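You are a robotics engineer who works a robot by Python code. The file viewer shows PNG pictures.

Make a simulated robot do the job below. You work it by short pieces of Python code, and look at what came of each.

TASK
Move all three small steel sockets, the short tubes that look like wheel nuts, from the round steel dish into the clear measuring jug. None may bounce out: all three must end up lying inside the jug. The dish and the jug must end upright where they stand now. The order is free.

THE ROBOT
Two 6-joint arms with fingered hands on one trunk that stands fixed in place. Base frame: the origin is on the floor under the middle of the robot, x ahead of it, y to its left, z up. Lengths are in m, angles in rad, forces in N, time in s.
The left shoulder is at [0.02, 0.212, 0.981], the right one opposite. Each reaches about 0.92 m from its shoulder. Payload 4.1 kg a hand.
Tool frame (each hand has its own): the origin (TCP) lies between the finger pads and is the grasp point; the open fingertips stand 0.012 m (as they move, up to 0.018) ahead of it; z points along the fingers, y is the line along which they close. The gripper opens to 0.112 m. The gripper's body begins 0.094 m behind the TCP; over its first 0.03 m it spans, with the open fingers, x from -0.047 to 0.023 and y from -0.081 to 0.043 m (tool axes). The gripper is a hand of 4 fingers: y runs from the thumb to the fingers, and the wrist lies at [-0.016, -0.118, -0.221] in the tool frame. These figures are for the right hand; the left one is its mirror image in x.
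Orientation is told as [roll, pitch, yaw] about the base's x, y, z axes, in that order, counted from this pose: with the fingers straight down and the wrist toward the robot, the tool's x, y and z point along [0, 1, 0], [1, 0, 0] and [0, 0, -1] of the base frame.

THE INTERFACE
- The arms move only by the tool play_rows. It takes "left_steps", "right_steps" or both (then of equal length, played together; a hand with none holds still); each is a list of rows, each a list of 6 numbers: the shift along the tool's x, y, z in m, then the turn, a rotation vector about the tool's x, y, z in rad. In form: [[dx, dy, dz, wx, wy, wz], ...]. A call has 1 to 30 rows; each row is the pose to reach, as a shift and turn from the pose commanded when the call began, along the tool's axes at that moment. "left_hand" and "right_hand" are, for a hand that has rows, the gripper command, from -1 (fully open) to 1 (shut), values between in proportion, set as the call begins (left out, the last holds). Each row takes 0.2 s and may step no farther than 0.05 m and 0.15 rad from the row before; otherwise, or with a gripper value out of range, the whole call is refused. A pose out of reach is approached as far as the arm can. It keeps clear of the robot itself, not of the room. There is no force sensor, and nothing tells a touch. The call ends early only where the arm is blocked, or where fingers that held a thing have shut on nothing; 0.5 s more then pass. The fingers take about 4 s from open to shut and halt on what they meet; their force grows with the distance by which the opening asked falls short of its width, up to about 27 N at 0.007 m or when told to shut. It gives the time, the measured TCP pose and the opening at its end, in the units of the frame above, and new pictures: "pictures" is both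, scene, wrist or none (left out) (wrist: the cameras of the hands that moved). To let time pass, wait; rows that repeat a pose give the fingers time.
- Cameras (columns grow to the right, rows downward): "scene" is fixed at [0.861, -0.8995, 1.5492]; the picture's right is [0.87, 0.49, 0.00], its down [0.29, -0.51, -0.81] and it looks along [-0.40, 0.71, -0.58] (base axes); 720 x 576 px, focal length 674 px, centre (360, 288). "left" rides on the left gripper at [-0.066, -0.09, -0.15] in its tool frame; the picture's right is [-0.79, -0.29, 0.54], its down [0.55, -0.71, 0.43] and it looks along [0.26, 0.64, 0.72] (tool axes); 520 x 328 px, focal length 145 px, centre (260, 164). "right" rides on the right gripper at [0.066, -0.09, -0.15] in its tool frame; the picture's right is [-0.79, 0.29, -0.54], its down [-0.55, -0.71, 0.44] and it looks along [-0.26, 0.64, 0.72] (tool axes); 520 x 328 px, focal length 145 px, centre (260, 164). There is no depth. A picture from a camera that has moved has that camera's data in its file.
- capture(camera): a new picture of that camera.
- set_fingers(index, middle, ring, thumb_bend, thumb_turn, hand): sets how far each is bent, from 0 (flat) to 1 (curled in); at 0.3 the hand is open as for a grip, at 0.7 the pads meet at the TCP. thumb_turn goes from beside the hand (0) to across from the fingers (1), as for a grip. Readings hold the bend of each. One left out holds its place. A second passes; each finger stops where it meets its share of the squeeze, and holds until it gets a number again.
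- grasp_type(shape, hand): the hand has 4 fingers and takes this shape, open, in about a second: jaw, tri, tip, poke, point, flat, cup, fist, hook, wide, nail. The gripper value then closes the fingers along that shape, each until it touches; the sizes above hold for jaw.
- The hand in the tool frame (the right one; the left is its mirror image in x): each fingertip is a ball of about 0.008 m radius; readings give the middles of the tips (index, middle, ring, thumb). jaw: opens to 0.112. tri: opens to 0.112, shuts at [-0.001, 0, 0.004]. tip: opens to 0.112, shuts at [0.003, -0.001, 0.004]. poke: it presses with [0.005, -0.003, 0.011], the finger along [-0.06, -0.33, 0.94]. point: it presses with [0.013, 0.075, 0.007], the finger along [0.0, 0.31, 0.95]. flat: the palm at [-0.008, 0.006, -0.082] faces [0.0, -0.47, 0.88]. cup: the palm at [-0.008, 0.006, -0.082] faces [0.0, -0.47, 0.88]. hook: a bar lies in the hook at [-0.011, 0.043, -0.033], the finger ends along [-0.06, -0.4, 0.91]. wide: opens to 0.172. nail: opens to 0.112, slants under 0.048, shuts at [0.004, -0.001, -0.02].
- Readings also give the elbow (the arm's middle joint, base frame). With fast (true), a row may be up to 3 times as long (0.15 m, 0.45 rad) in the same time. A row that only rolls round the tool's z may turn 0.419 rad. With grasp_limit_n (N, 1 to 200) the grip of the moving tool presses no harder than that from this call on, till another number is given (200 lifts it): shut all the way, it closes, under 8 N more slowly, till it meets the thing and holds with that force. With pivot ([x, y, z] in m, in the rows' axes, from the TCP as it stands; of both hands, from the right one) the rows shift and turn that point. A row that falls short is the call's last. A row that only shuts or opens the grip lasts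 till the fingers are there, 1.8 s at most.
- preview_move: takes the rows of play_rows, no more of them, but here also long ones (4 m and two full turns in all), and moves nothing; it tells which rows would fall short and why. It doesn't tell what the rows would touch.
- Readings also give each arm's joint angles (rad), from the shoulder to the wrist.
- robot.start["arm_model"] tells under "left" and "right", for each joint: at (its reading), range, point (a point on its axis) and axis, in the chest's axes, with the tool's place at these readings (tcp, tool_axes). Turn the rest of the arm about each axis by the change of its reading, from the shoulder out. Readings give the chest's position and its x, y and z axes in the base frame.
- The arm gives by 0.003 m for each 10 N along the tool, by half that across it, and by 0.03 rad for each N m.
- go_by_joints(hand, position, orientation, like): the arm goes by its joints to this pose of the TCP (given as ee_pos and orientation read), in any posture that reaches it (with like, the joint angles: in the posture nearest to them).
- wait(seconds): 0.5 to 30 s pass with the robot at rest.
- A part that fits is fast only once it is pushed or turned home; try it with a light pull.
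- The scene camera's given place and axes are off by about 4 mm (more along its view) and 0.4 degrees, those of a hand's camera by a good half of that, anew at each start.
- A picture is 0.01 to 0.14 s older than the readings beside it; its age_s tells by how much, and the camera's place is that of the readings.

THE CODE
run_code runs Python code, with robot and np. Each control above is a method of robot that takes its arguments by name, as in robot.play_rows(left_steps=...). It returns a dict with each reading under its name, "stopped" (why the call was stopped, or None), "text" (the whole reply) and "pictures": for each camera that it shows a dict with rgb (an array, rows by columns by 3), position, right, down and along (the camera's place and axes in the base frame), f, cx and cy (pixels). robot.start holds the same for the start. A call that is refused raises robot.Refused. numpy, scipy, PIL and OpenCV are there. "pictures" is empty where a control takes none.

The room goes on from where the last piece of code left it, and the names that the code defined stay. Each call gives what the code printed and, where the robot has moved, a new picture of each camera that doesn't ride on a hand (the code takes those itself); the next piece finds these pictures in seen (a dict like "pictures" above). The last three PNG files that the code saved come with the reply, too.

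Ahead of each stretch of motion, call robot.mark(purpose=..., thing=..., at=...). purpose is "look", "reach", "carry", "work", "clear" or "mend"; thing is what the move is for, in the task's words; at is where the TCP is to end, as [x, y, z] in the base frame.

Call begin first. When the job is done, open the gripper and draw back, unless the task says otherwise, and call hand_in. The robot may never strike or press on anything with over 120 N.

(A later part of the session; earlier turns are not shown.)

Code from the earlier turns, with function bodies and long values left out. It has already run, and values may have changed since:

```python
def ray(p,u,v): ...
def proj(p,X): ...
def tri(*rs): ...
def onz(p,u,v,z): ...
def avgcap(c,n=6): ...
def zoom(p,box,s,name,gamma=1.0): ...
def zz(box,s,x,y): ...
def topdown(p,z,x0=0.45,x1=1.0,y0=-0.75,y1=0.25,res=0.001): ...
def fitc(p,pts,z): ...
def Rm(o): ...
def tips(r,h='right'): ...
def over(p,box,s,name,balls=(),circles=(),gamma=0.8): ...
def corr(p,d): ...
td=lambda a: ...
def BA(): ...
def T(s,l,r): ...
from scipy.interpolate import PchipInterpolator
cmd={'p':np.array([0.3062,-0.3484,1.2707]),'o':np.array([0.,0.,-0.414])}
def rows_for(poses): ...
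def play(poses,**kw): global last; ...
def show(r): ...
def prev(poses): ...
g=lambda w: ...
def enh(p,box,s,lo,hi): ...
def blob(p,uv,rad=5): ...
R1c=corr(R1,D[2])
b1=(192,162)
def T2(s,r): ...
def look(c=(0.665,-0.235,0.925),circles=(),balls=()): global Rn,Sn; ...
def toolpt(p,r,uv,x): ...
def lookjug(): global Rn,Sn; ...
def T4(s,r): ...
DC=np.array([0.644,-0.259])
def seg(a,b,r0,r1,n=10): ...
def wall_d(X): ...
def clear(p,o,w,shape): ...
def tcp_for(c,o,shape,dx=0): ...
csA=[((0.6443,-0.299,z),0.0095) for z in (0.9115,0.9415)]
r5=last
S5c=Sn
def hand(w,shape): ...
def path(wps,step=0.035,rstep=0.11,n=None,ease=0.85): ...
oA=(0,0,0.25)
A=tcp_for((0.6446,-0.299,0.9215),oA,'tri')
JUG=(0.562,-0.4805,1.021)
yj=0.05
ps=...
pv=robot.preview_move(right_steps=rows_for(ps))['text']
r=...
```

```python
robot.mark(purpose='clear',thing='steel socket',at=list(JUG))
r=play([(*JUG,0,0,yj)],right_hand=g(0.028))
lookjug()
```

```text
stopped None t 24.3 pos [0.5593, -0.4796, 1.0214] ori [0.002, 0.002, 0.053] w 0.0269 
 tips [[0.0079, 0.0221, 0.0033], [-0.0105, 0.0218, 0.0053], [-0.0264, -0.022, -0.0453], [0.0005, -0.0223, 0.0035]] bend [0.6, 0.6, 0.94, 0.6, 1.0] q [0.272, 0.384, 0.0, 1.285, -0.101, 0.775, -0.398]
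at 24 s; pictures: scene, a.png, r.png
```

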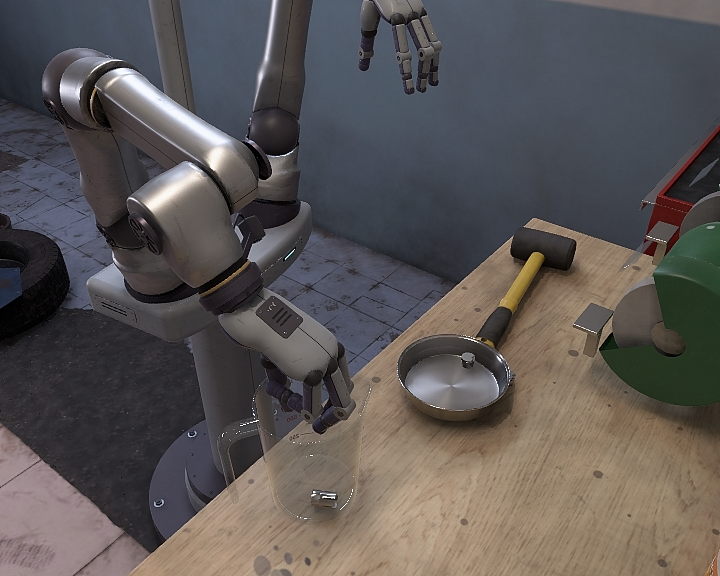

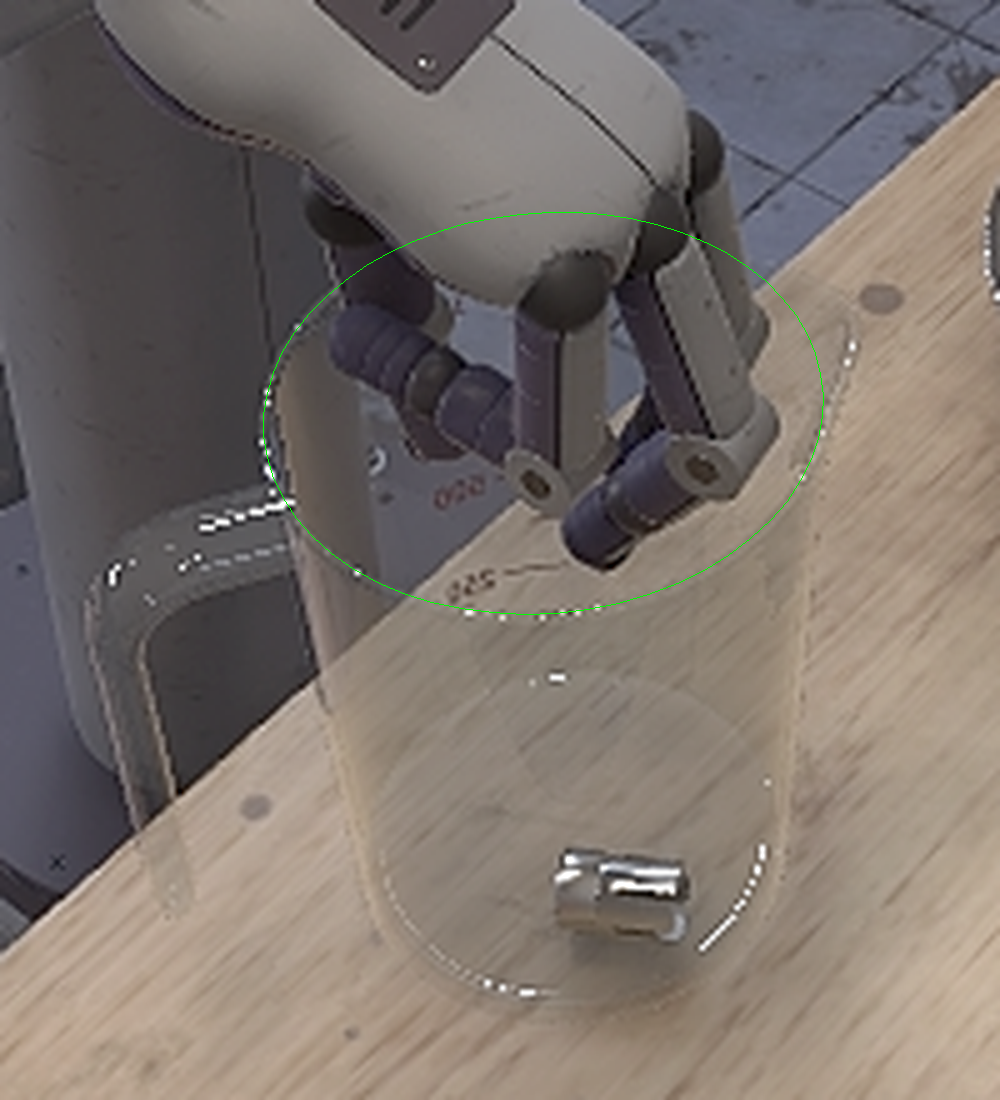

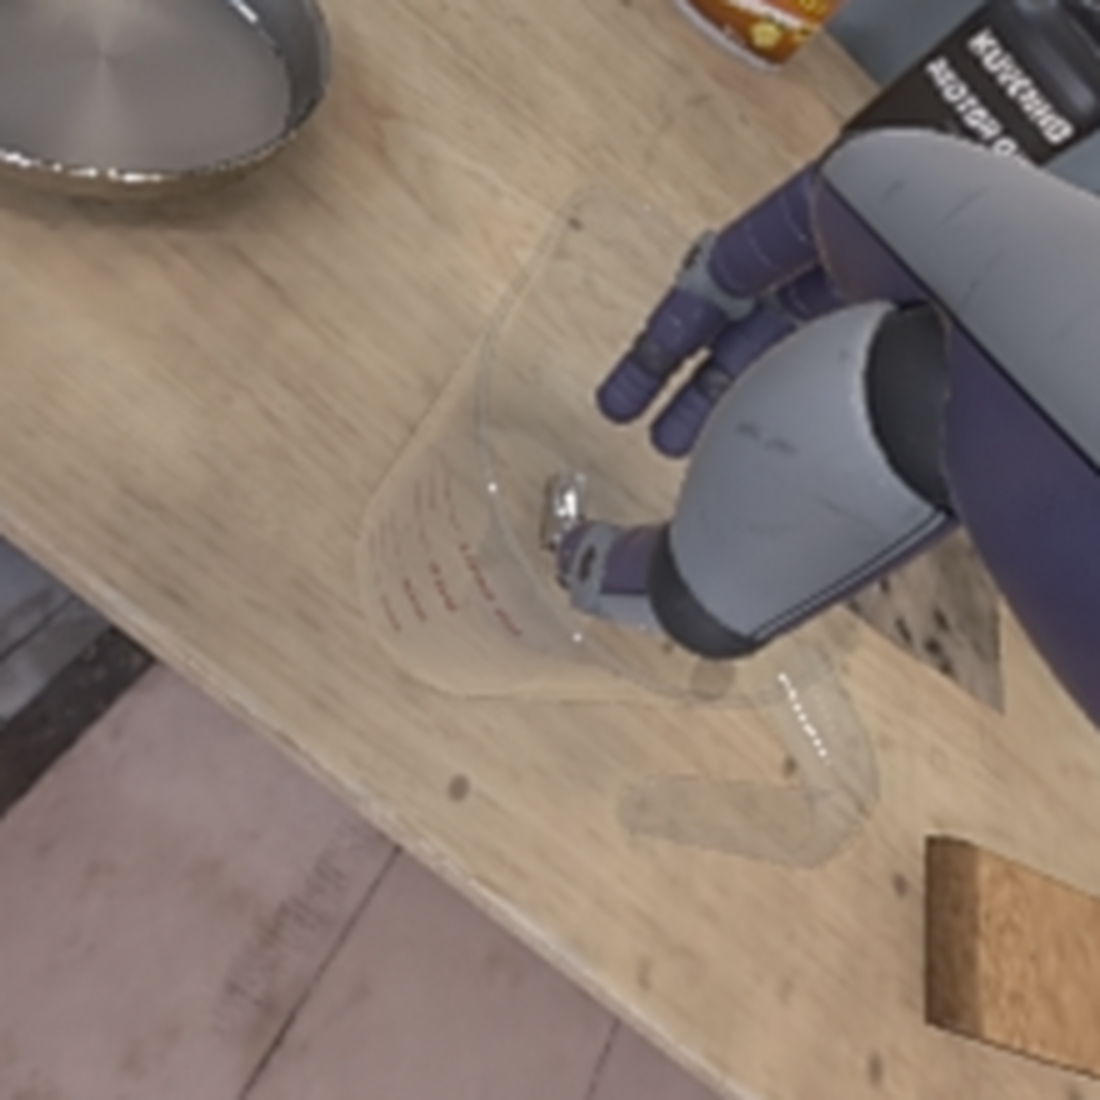

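```python
cB=np.array([0.6473,-0.210,0.9215])
res=[]
for roll in (0,0.08,0.15,0.22):
  for pitch in (-0.06,0,0.06):
    for yaw in np.arange(-0.8,0.05,0.05):
      for dx in (0,0.0015):
        o=(roll,pitch,yaw);p=tcp_for(cB,o,'tri',dx);c=clear(p,o,0.027,'tri')
        H=hand(0.027,'tri');tz=[round(float((p+Rm(o)@H[k][0,:3])[2]),4) for k in ('idx','mid','th')]
        res.append((min(c.values()),roll,pitch,round(yaw,2),dx,c,tz))
for roll in (0,0.08,0.15,0.22):
    for dx in (0,0.0015):
        for x in sorted([x for x in res if x[1]==roll and x[4]==dx],key=lambda x:-x[0])[:2]: print(x)
```

```text
(-2.2, 0, 0.06, np.float64(-0.3), 0, {'idx': -1.4, 'th': -2.2, 'ring': 37.7, 'mid': 9.9}, [0.9202, 0.9195, 0.9238])
(-2.4, 0, 0.06, np.float64(-0.25), 0, {'idx': -2.4, 'th': -1.2, 'ring': 38.4, 'mid': 8.2}, [0.9202, 0.9195, 0.9238])
(-1.0, 0, 0.06, np.float64(-0.25), 0.0015, {'idx': -1.0, 'th': -0.1, 'ring': 39.3, 'mid': 9.0}, [0.9202, 0.9195, 0.9238])
(-1.1, 0, 0.06, np.float64(-0.3), 0.0015, {'idx': -0.0, 'th': -1.1, 'ring': 38.5, 'mid': 10.8}, [0.9202, 0.9195, 0.9238])
(-1.7, 0.08, 0, np.float64(-0.25), 0, {'idx': -1.7, 'th': -1.3, 'ring': 37.1, 'mid': 12.0}, [0.9223, 0.92, 0.9226])
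(-1.7, 0.08, 0.06, np.float64(-0.3), 0, {'idx': -1.2, 'th': -1.7, 'ring': 38.1, 'mid': 10.9}, [0.921, 0.9187, 0.9239])
(-0.3, 0.08, 0, np.float64(-0.25), 0.0015, {'idx': -0.3, 'th': -0.3, 'ring': 37.7, 'mid': 12.7}, [0.9222, 0.9199, 0.9225])
(-0.6, 0.08, 0.06, np.float64(-0.3), 0.0015, {'idx': 0.2, 'th': -0.6, 'ring': 38.7, 'mid': 11.6}, [0.9209, 0.9186, 0.9238])
(-1.4, 0.15, 0, np.float64(-0.25), 0, {'idx': -1.4, 'th': -1.2, 'ring': 37.3, 'mid': 12.7}, [0.9229, 0.9194, 0.9226])
(-1.6, 0.15, 0.06, np.float64(-0.3), 0, {'idx': -0.9, 'th': -1.6, 'ring': 38.2, 'mid': 11.6}, [0.9217, 0.918, 0.9239])
(-0.1, 0.15, 0, np.float64(-0.25), 0.0015, {'idx': -0.1, 'th': -0.1, 'ring': 37.8, 'mid': 13.4}, [0.9227, 0.9192, 0.9224])
(-0.5, 0.15, 0.06, np.float64(-0.3), 0.0015, {'idx': 0.4, 'th': -0.5, 'ring': 38.6, 'mid': 12.2}, [0.9214, 0.9178, 0.9237])
(-1.1, 0.22, 0, np.float64(-0.25), 0, {'idx': -1.1, 'th': -1.1, 'ring': 37.4, 'mid': 13.3}, [0.9236, 0.9187, 0.9227])
(-1.5, 0.22, -0.06, np.float64(-0.2), 0, {'idx': -1.5, 'th': -0.7, 'ring': 36.8, 'mid': 13.4}, [0.9249, 0.9201, 0.9214])
(-0.1, 0.22, 0, np.float64(-0.25), 0.0015, {'idx': 0.2, 'th': -0.1, 'ring': 37.8, 'mid': 14.0}, [0.9233, 0.9184, 0.9224])
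(-0.2, 0.22, 0.06, np.float64(-0.25), 0.0015, {'idx': -0.2, 'th': 0.4, 'ring': 40.2, 'mid': 10.7}, [0.922, 0.9171, 0.9237])
at 24 s; pictures: none, as the robot has not moved
```

```python
oB=(0.09,0,-0.25);Bp=tcp_for(cB,oB,'tri',0.0015);print(Bp)
robot.mark(purpose='reach',thing='steel socket',at=[float(x) for x in Bp])
hb=Bp+np.array([-0.001,-0.006,0.035])
ps=path([(JUG[0],JUG[1],1.055,0,0,yj),(0.572,-0.46,1.082,0,0,0.03),(0.61,-0.35,1.08,0.04,0,-0.1),(hb[0]-0.004,hb[1]-0.015,1.0,0.085,0,-0.24),(*hb,*oB)],step=0.038)
print(len(ps),np.round(np.linalg.norm(np.diff(ps[:,:3],axis=0),axis=1),3))
r=play(ps)
csB=[((0.6473,-0.210,z),0.009) for z in (0.9115,0.9275)]+[((0.7045,-0.2006,z),0.009) for z in (0.8995,0.9155)]+[((*DC,0.9415),0.075)]
look((0.655,-0.215,0.93),circles=csB,balls=[(t,0.008) for t in tips(r)[[0,1,3]]])
```

```text
[ 0.64757231 -0.21095454  0.92543887]
16 [0.014 0.018 0.027 0.023 0.031 0.035 0.033 0.032 0.035 0.033 0.029 0.022
 0.019 0.014 0.007]
stopped None t 27.9 pos [0.6453, -0.2166, 0.9577] ori [0.085, 0.0, -0.248] w 0.0268 
 tips [[0.0079, 0.0221, 0.0033], [-0.0105, 0.0218, 0.0053], [-0.0268, -0.0213, -0.0445], [0.0005, -0.0223, 0.0035]] bend [0.6, 0.6, 0.94, 0.6, 1.0] q [-0.168, 0.562, 0.0, 1.702, -1.122, 0.515, 1.237]
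boxes (np.int64(193), np.int64(145)) (np.int64(411), np.int64(299))
at 28 s; pictures: scene, r.png, a.png
```

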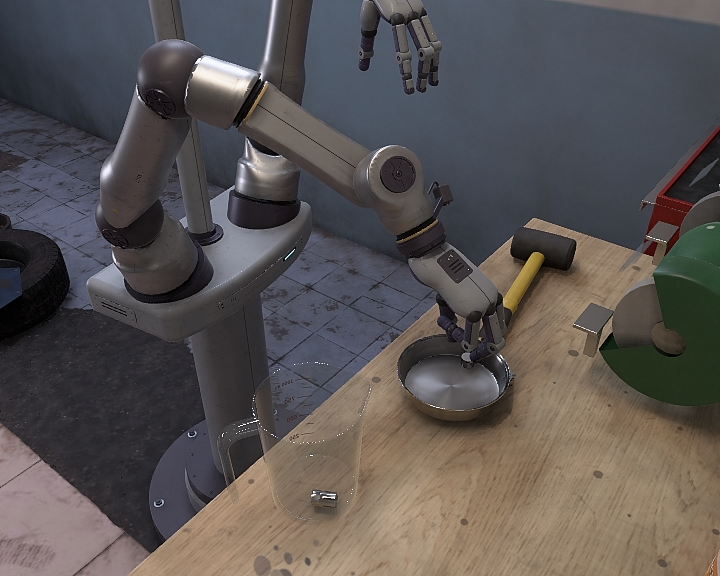

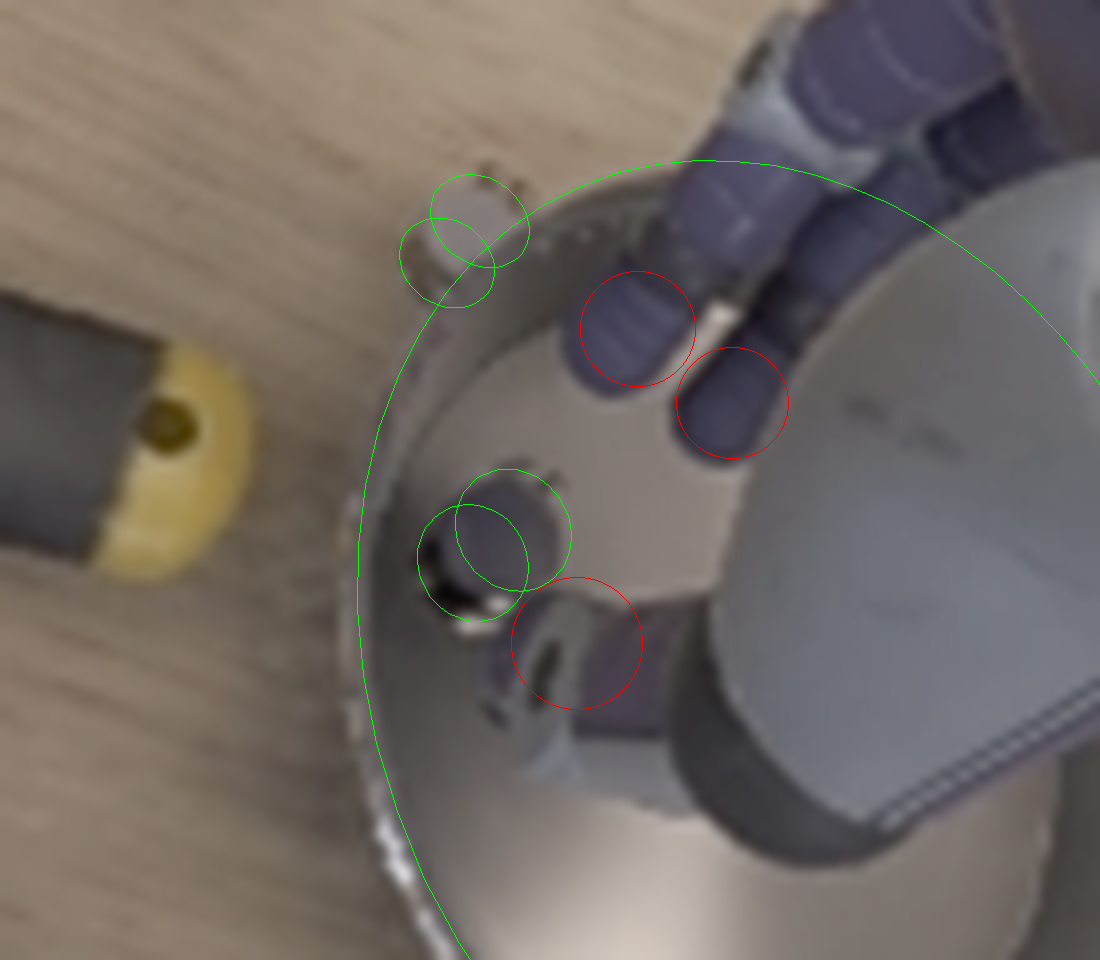

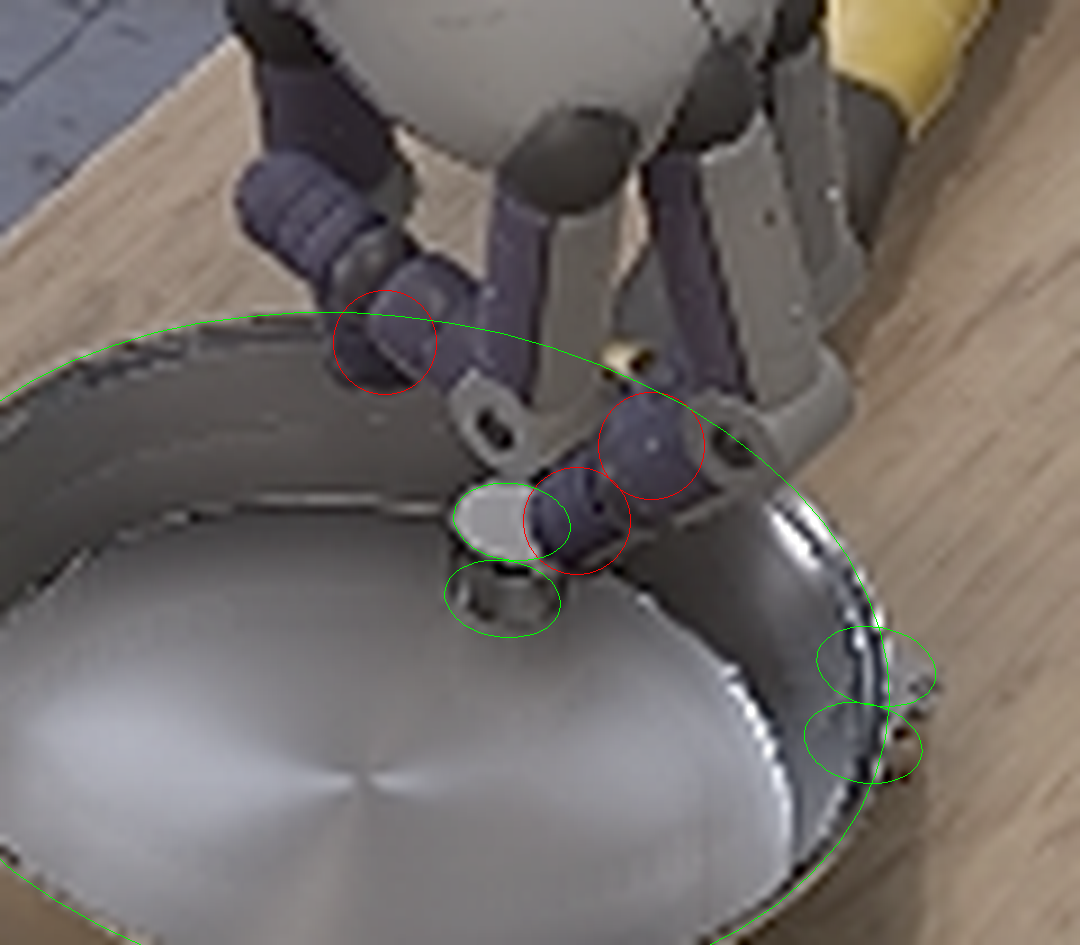

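```python
R6c=Rn;S6c=Sn;r6=last
robot.mark(purpose='reach',thing='steel socket',at=[float(x) for x in Bp])
r=play(path([(Bp[0]-0.0003,Bp[1]-0.0015,0.94,*oB),(*Bp,*oB)],n=6))
if r['stopped'] is None and np.linalg.norm(np.array(r['right_ee_pos'])-Bp)<0.0028:
    r=play([(*Bp,*oB)],right_hand=1,grasp_limit_n=8)
look((0.655,-0.215,0.93),circles=csB)
```

```text
stopped None t 29.6 pos [0.6464, -0.2116, 0.928] ori [0.087, -0.008, -0.248] w 0.0283 
 tips [[0.0084, 0.0222, 0.0045], [-0.0107, 0.021, 0.0043], [-0.0268, -0.0213, -0.0445], [0.0007, -0.0225, 0.0025]] bend [0.61, 0.61, 0.94, 0.6, 1.0] q [-0.134, 0.593, 0.0, 1.766, -1.314, 0.456, 1.424]
boxes (np.int64(205), np.int64(139)) (np.int64(411), np.int64(299))
at 30 s; pictures: scene, r.png, a.png
```

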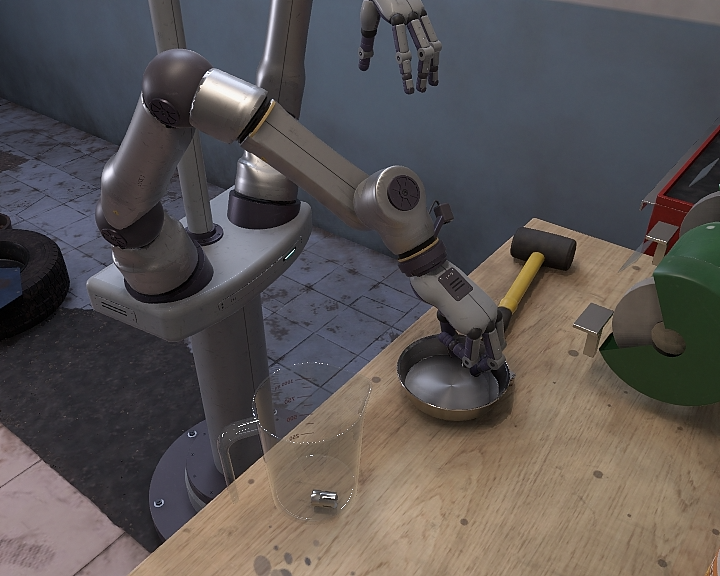

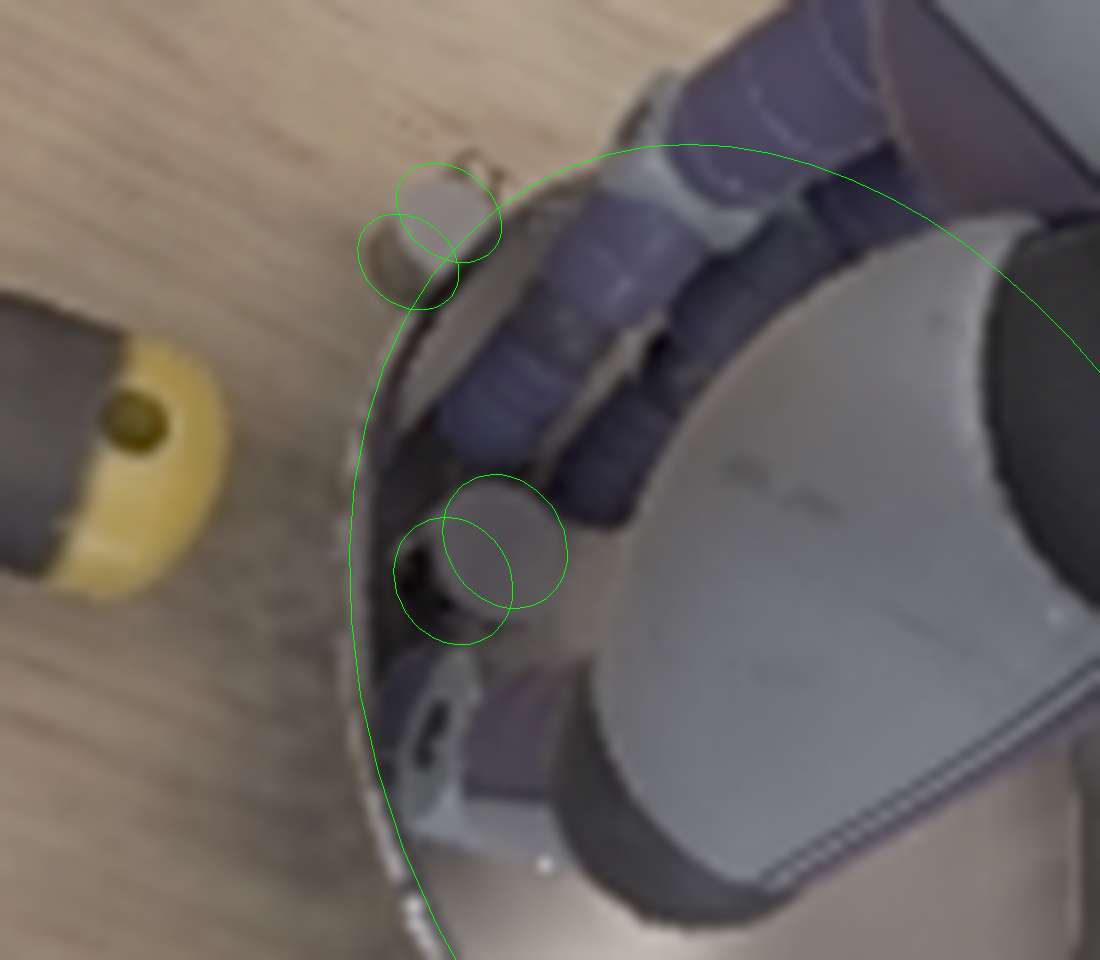

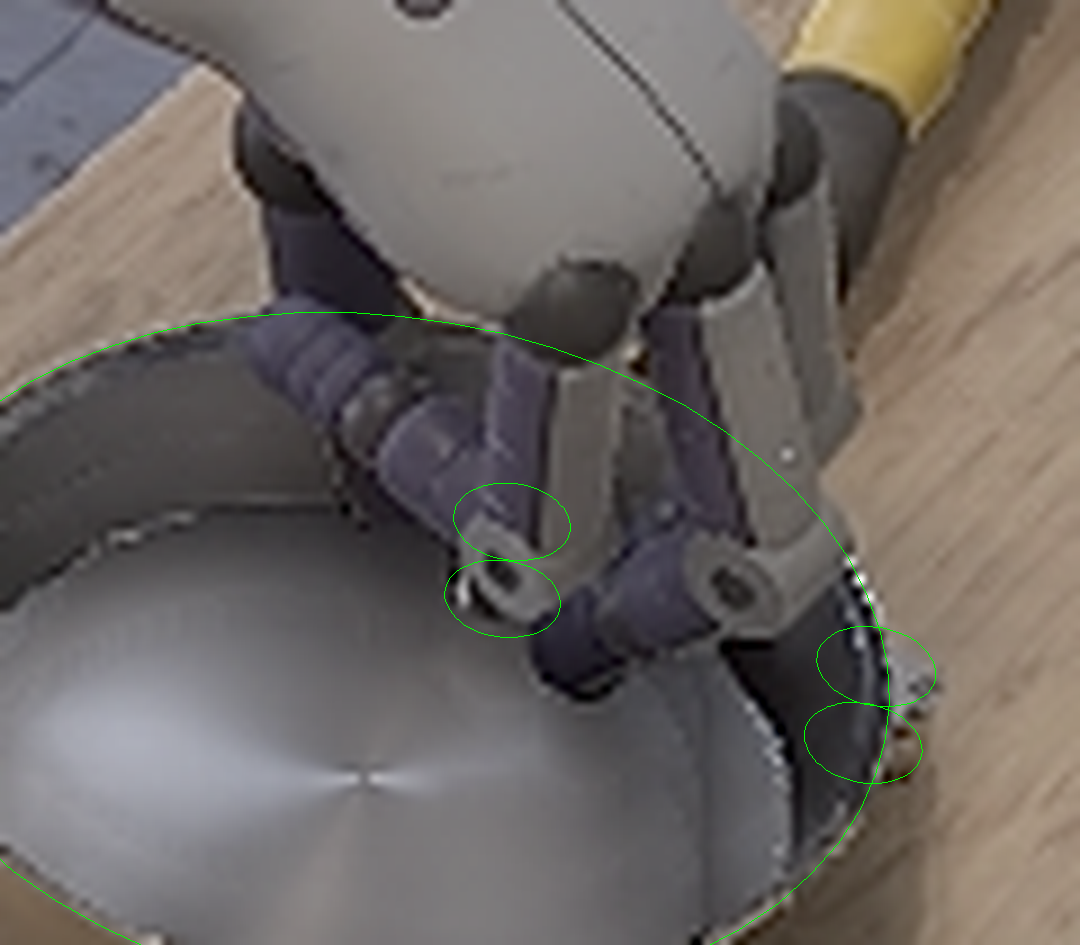

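```python
Bq=Bp+np.array([0,0,-0.002])
robot.mark(purpose='reach',thing='steel socket',at=[float(x) for x in Bq])
r=play([(*Bq,*oB)]*5,right_hand=1,grasp_limit_n=8)
look((0.655,-0.215,0.93),circles=csB)
```

```text
stopped None t 31.1 pos [0.6469, -0.2114, 0.9278] ori [0.085, -0.01, -0.246] w 0.0139 
 tips [[0.0079, 0.017, 0.0048], [-0.0108, 0.0059, 0.0044], [-0.0268, -0.0213, -0.0445], [-0.0006, -0.0203, 0.0025]] bend [0.63, 0.71, 0.94, 0.62, 1.0] q [-0.134, 0.595, 0.0, 1.766, -1.319, 0.456, 1.428]
boxes (np.int64(205), np.int64(140)) (np.int64(411), np.int64(299))
at 31 s; pictures: scene, r.png, a.png
```

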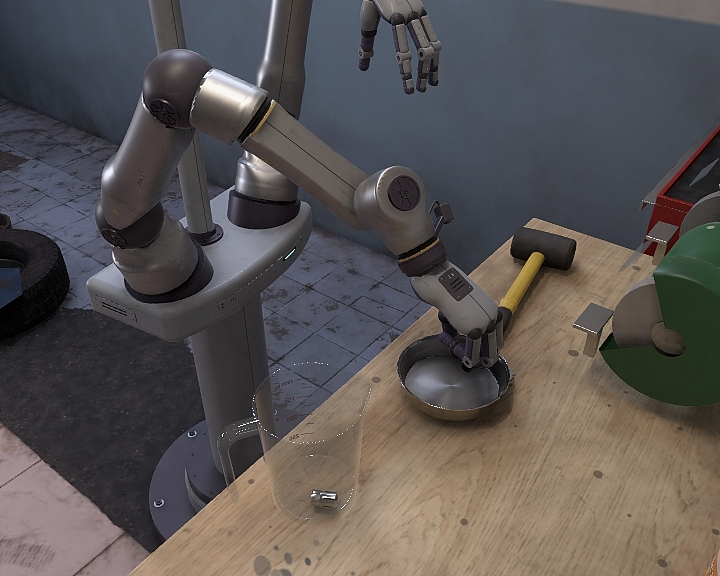

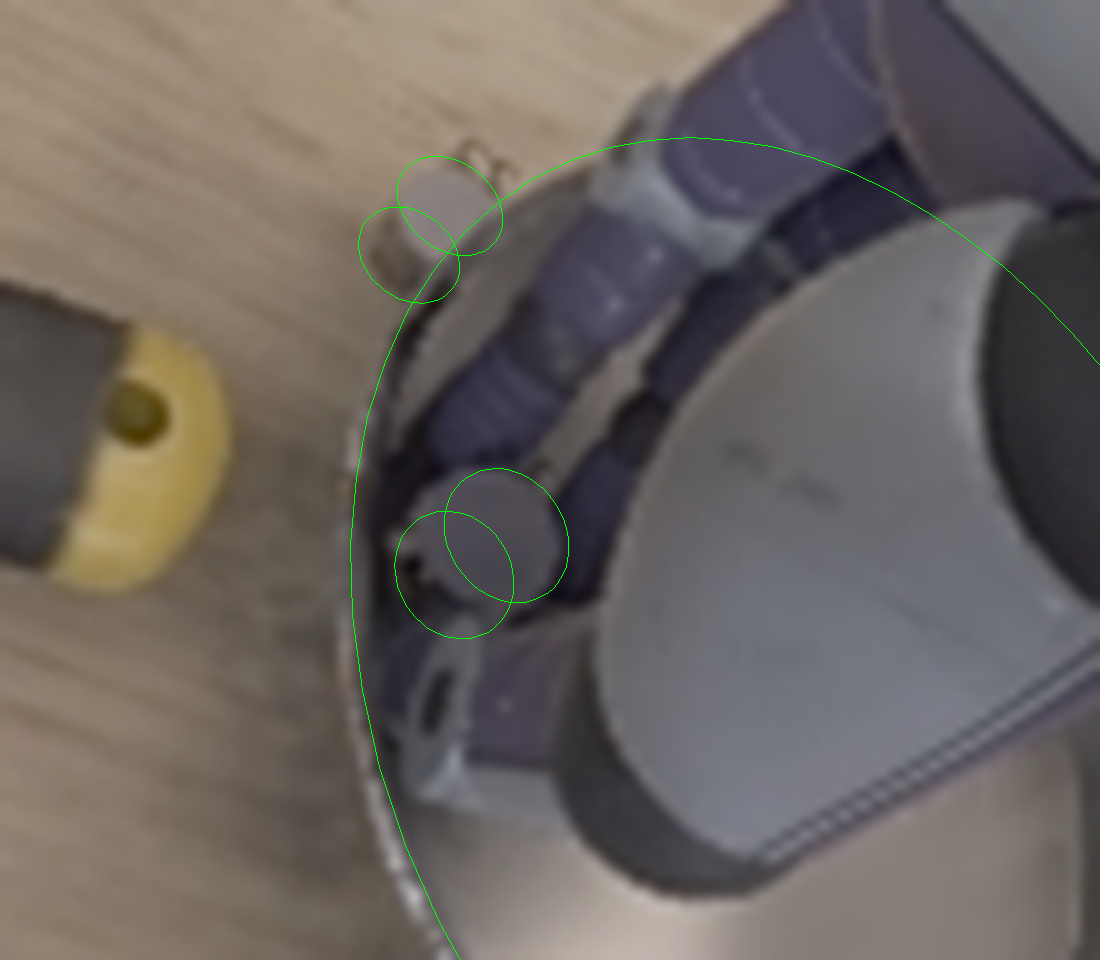

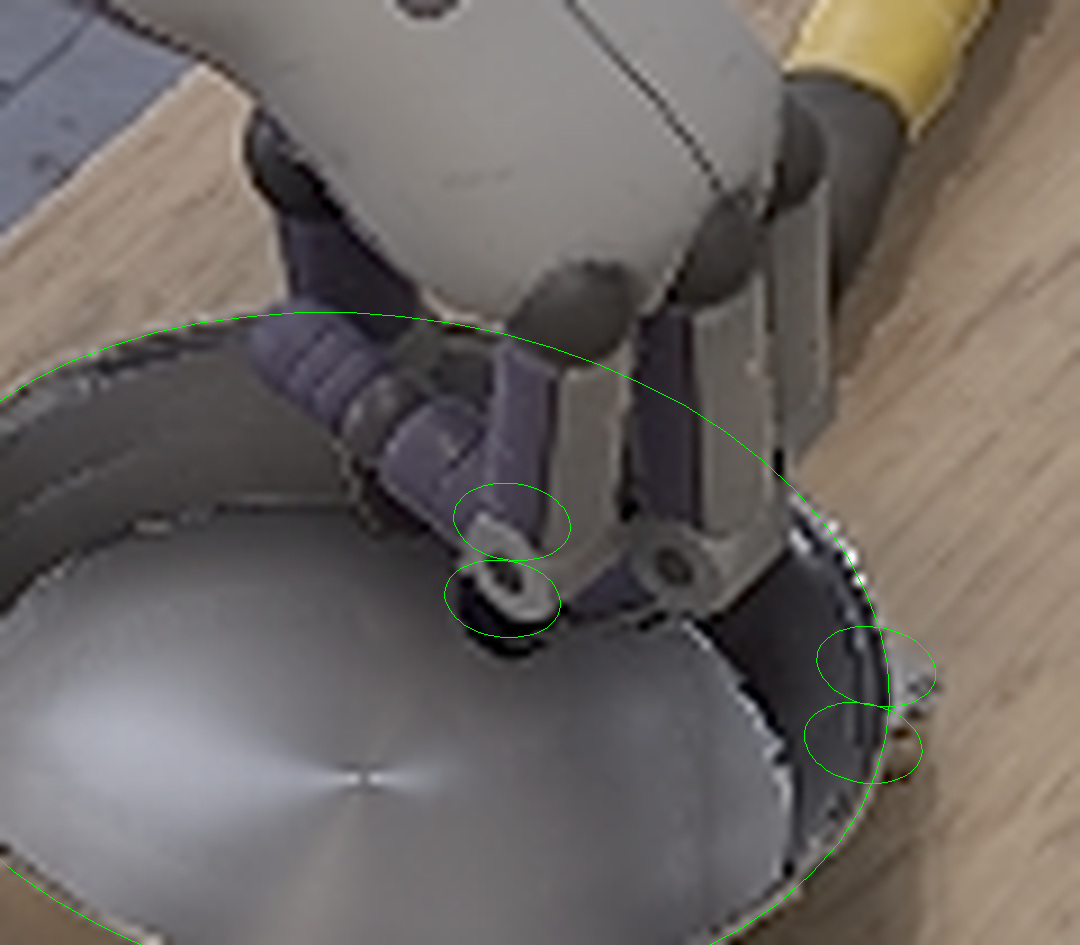

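```python
robot.mark(purpose='carry',thing='steel socket',at=[0.645,-0.235,0.955])
r=play(path([(Bp[0]-0.0005,Bp[1]-0.003,0.936,*oB),(0.645,-0.235,0.955,0.07,0,-0.23)],n=8))
look((0.65,-0.225,0.94))
```

```text
stopped None t 33.0 pos [0.6444, -0.2344, 0.954] ori [0.076, -0.001, -0.232] w 0.0086 
 tips [[0.0073, 0.0138, 0.0056], [-0.0107, 0.0037, 0.0036], [-0.0273, -0.0236, -0.0631], [-0.0001, -0.016, 0.0033]] bend [0.65, 0.71, 1.0, 0.65, 1.0] q [-0.134, 0.55, 0.0, 1.709, -1.115, 0.492, 1.187]
boxes (np.int64(192), np.int64(142)) (np.int64(406), np.int64(297))
at 33 s; pictures: scene, r.png, a.png
```

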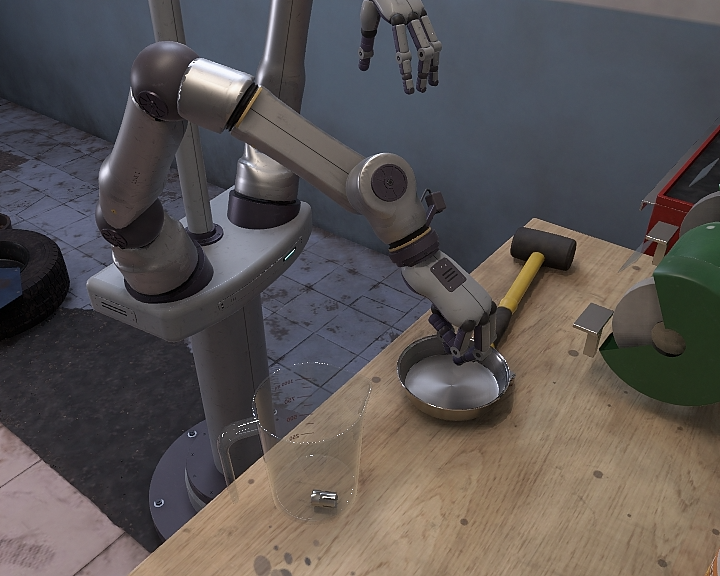

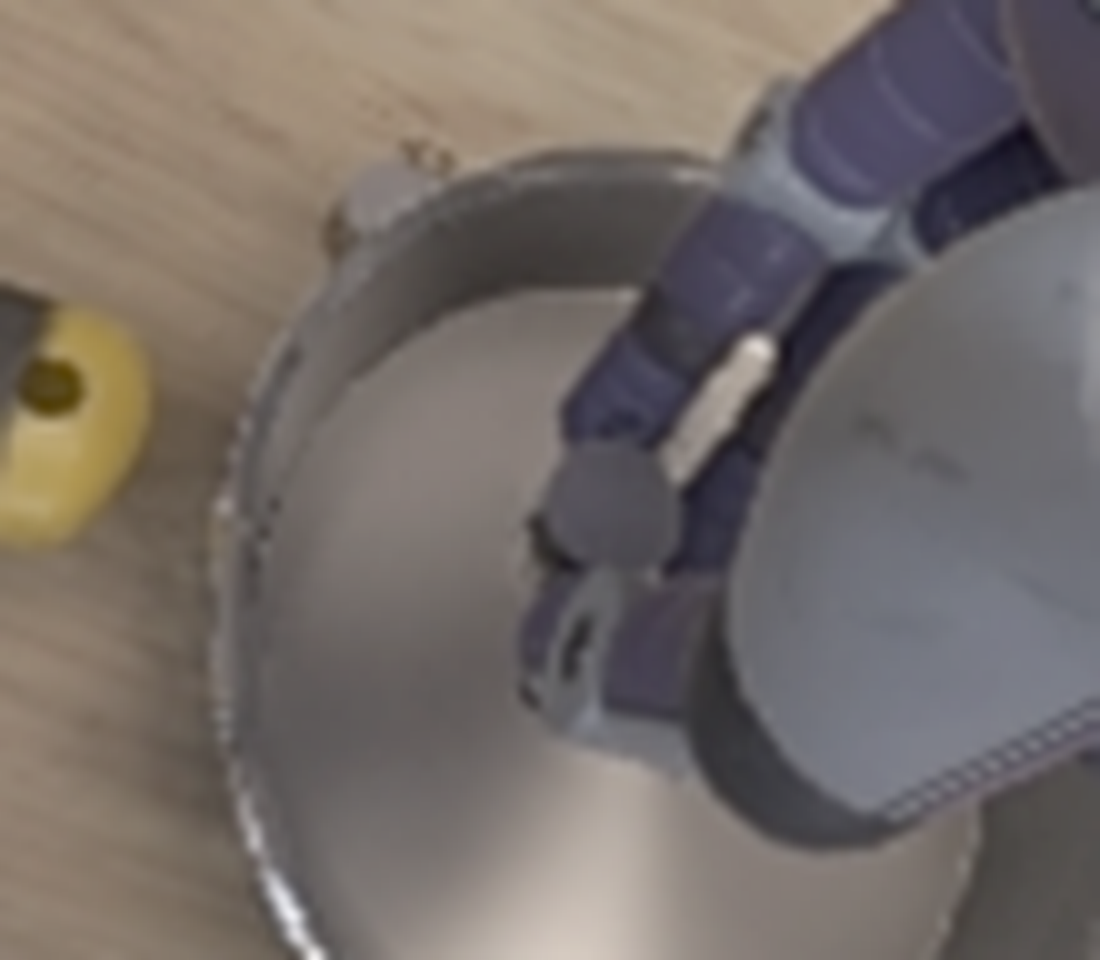

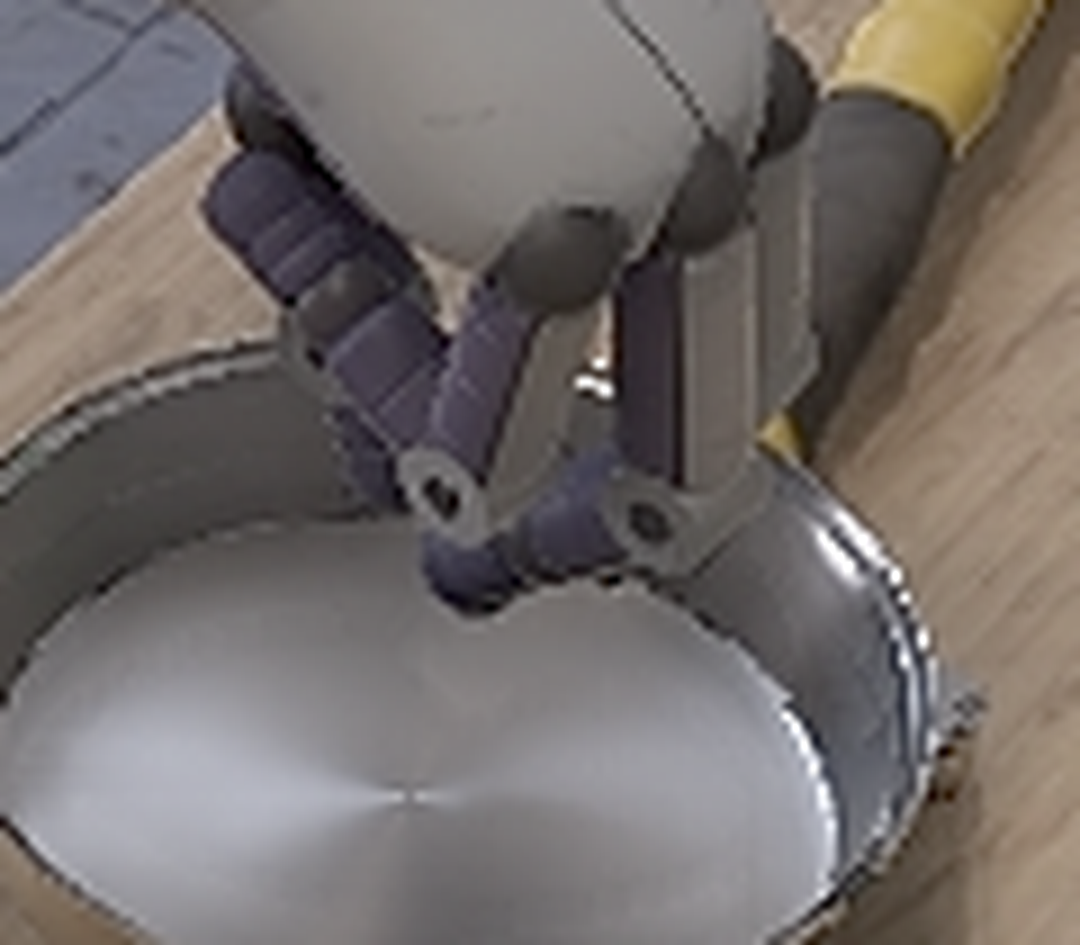

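```python
yj=-0.3
def jugpose(y): 
    p=np.array([0.567,-0.484,1.021])-Rm((0,0,y))@np.array([-0.003,0.004,0]);return tuple(float(x) for x in p)
JUG=jugpose(yj);print(JUG)
robot.mark(purpose='carry',thing='steel socket',at=list(JUG))
ps=path([(0.64,-0.29,1.05,0.04,0,-0.25),(0.605,-0.405,1.09,0.01,0,-0.29),(JUG[0]+0.003,JUG[1]+0.006,1.075,0,0,yj),(JUG[0],JUG[1],1.045,0,0,yj),(*JUG,0,0,yj)],step=0.03)
print(len(ps),np.round(np.linalg.norm(np.diff(ps[:,:3],axis=0),axis=1),3))
r=play(ps)
lookjug()
```

```text
(0.5640652146634816, -0.4799519097059778, 1.021)
19 [0.012 0.016 0.019 0.021 0.022 0.021 0.025 0.029 0.03  0.029 0.028 0.03
 0.023 0.013 0.02  0.015 0.01  0.006]
stopped None t 37.3 pos [0.5623, -0.4789, 1.0214] ori [0.003, -0.001, -0.298] w 0.0086 
 tips [[0.0073, 0.0138, 0.0056], [-0.0111, 0.0054, 0.0032], [-0.0273, -0.0236, -0.0631], [-0.0001, -0.016, 0.0033]] bend [0.65, 0.71, 1.0, 0.65, 1.0] q [0.208, 0.333, 0.0, 1.513, -0.569, 0.614, 0.332]
at 37 s; pictures: scene, a.png, r.png
```

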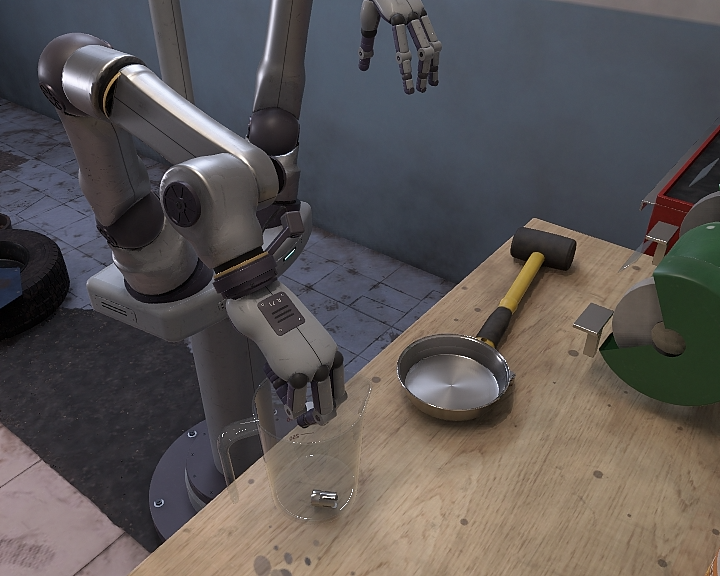

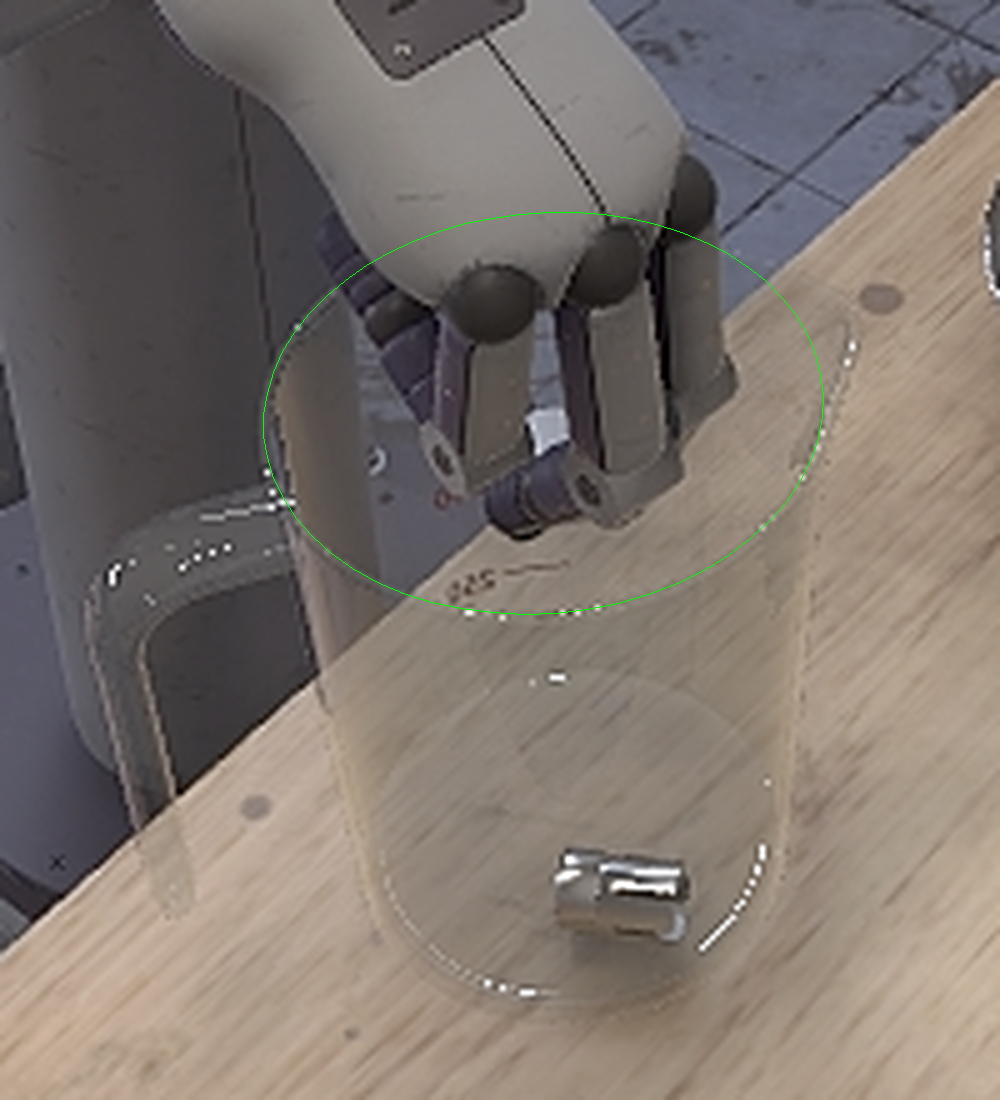

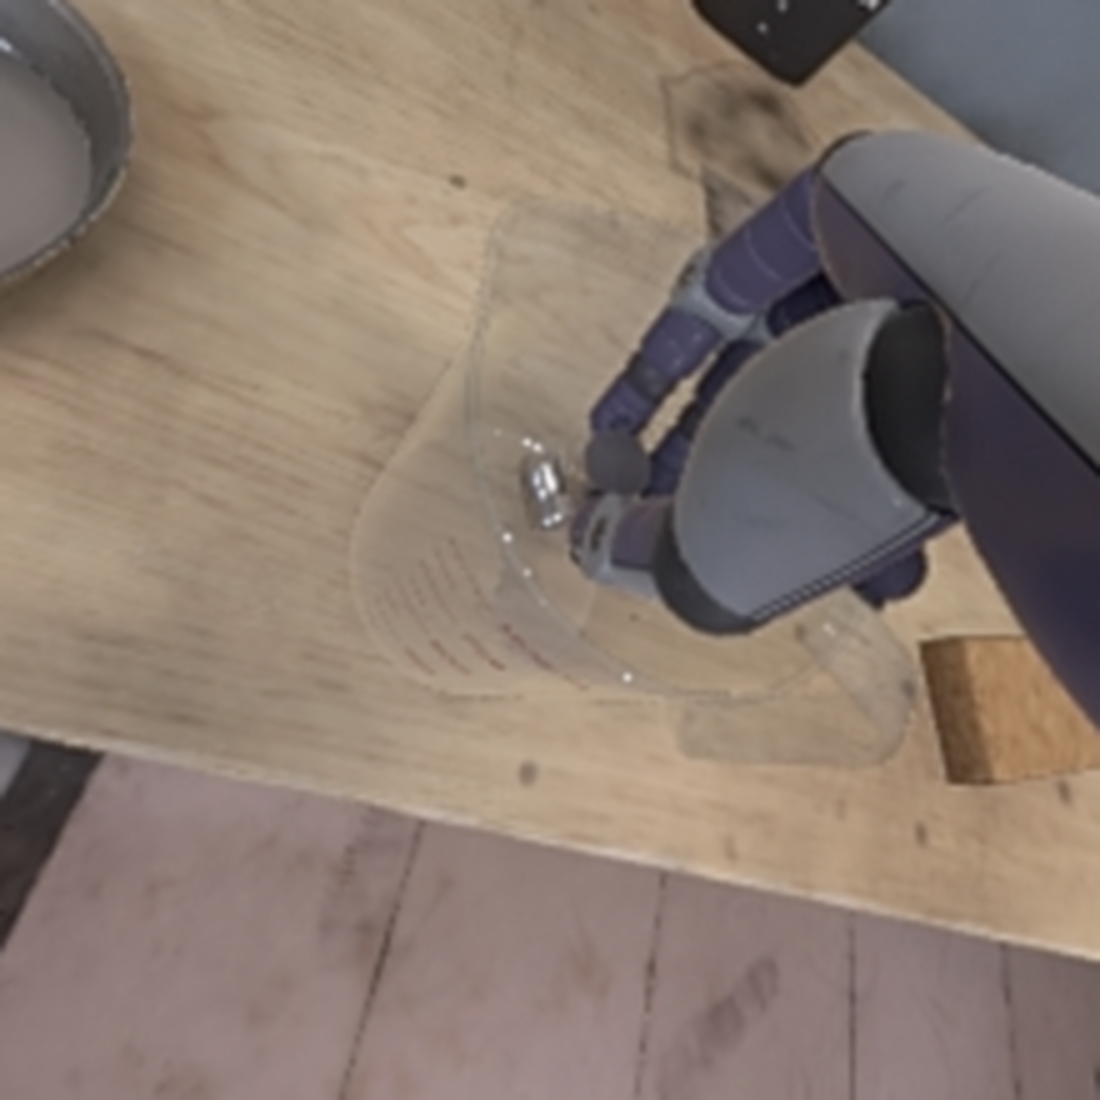

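```python
robot.mark(purpose='clear',thing='steel socket',at=list(JUG))
r=play([(*JUG,0,0,yj)],right_hand=g(0.029))
lookjug()
over(Sn,(390,320,530,430),8,'l.png',circles=csB[2:])
# place of the third from the hand views, against the second one's disc in the same picture
for p,b,uo,ub in [(R6c,(193,145),(470,222),(508,536)),(R1c,None,(442,238),(280,725))]:
    f=(lambda u:zz(b,10,*u)) if b else (lambda u:zz(b1,16,*u))
    print(np.round(onz(p,*f(uo),0.9155),4),np.round(onz(p,*f(ub),0.9275),4))
```

```text
stopped None t 38.7 pos [0.5624, -0.4789, 1.0216] ori [0.003, -0.001, -0.298] w 0.0284 
 tips [[0.0083, 0.0231, 0.0048], [-0.0108, 0.0221, 0.004], [-0.0261, -0.0218, -0.0455], [0.0002, -0.0236, 0.0036]] bend [0.59, 0.6, 0.94, 0.6, 1.0] q [0.208, 0.333, 0.0, 1.513, -0.569, 0.614, 0.33]
[ 0.7035 -0.1988  0.9155] [ 0.646  -0.2092  0.9275]
[ 0.7045 -0.2006  0.9155] [ 0.6475 -0.2096  0.9275]
at 39 s; pictures: scene, a.png, r.png, l.png
```

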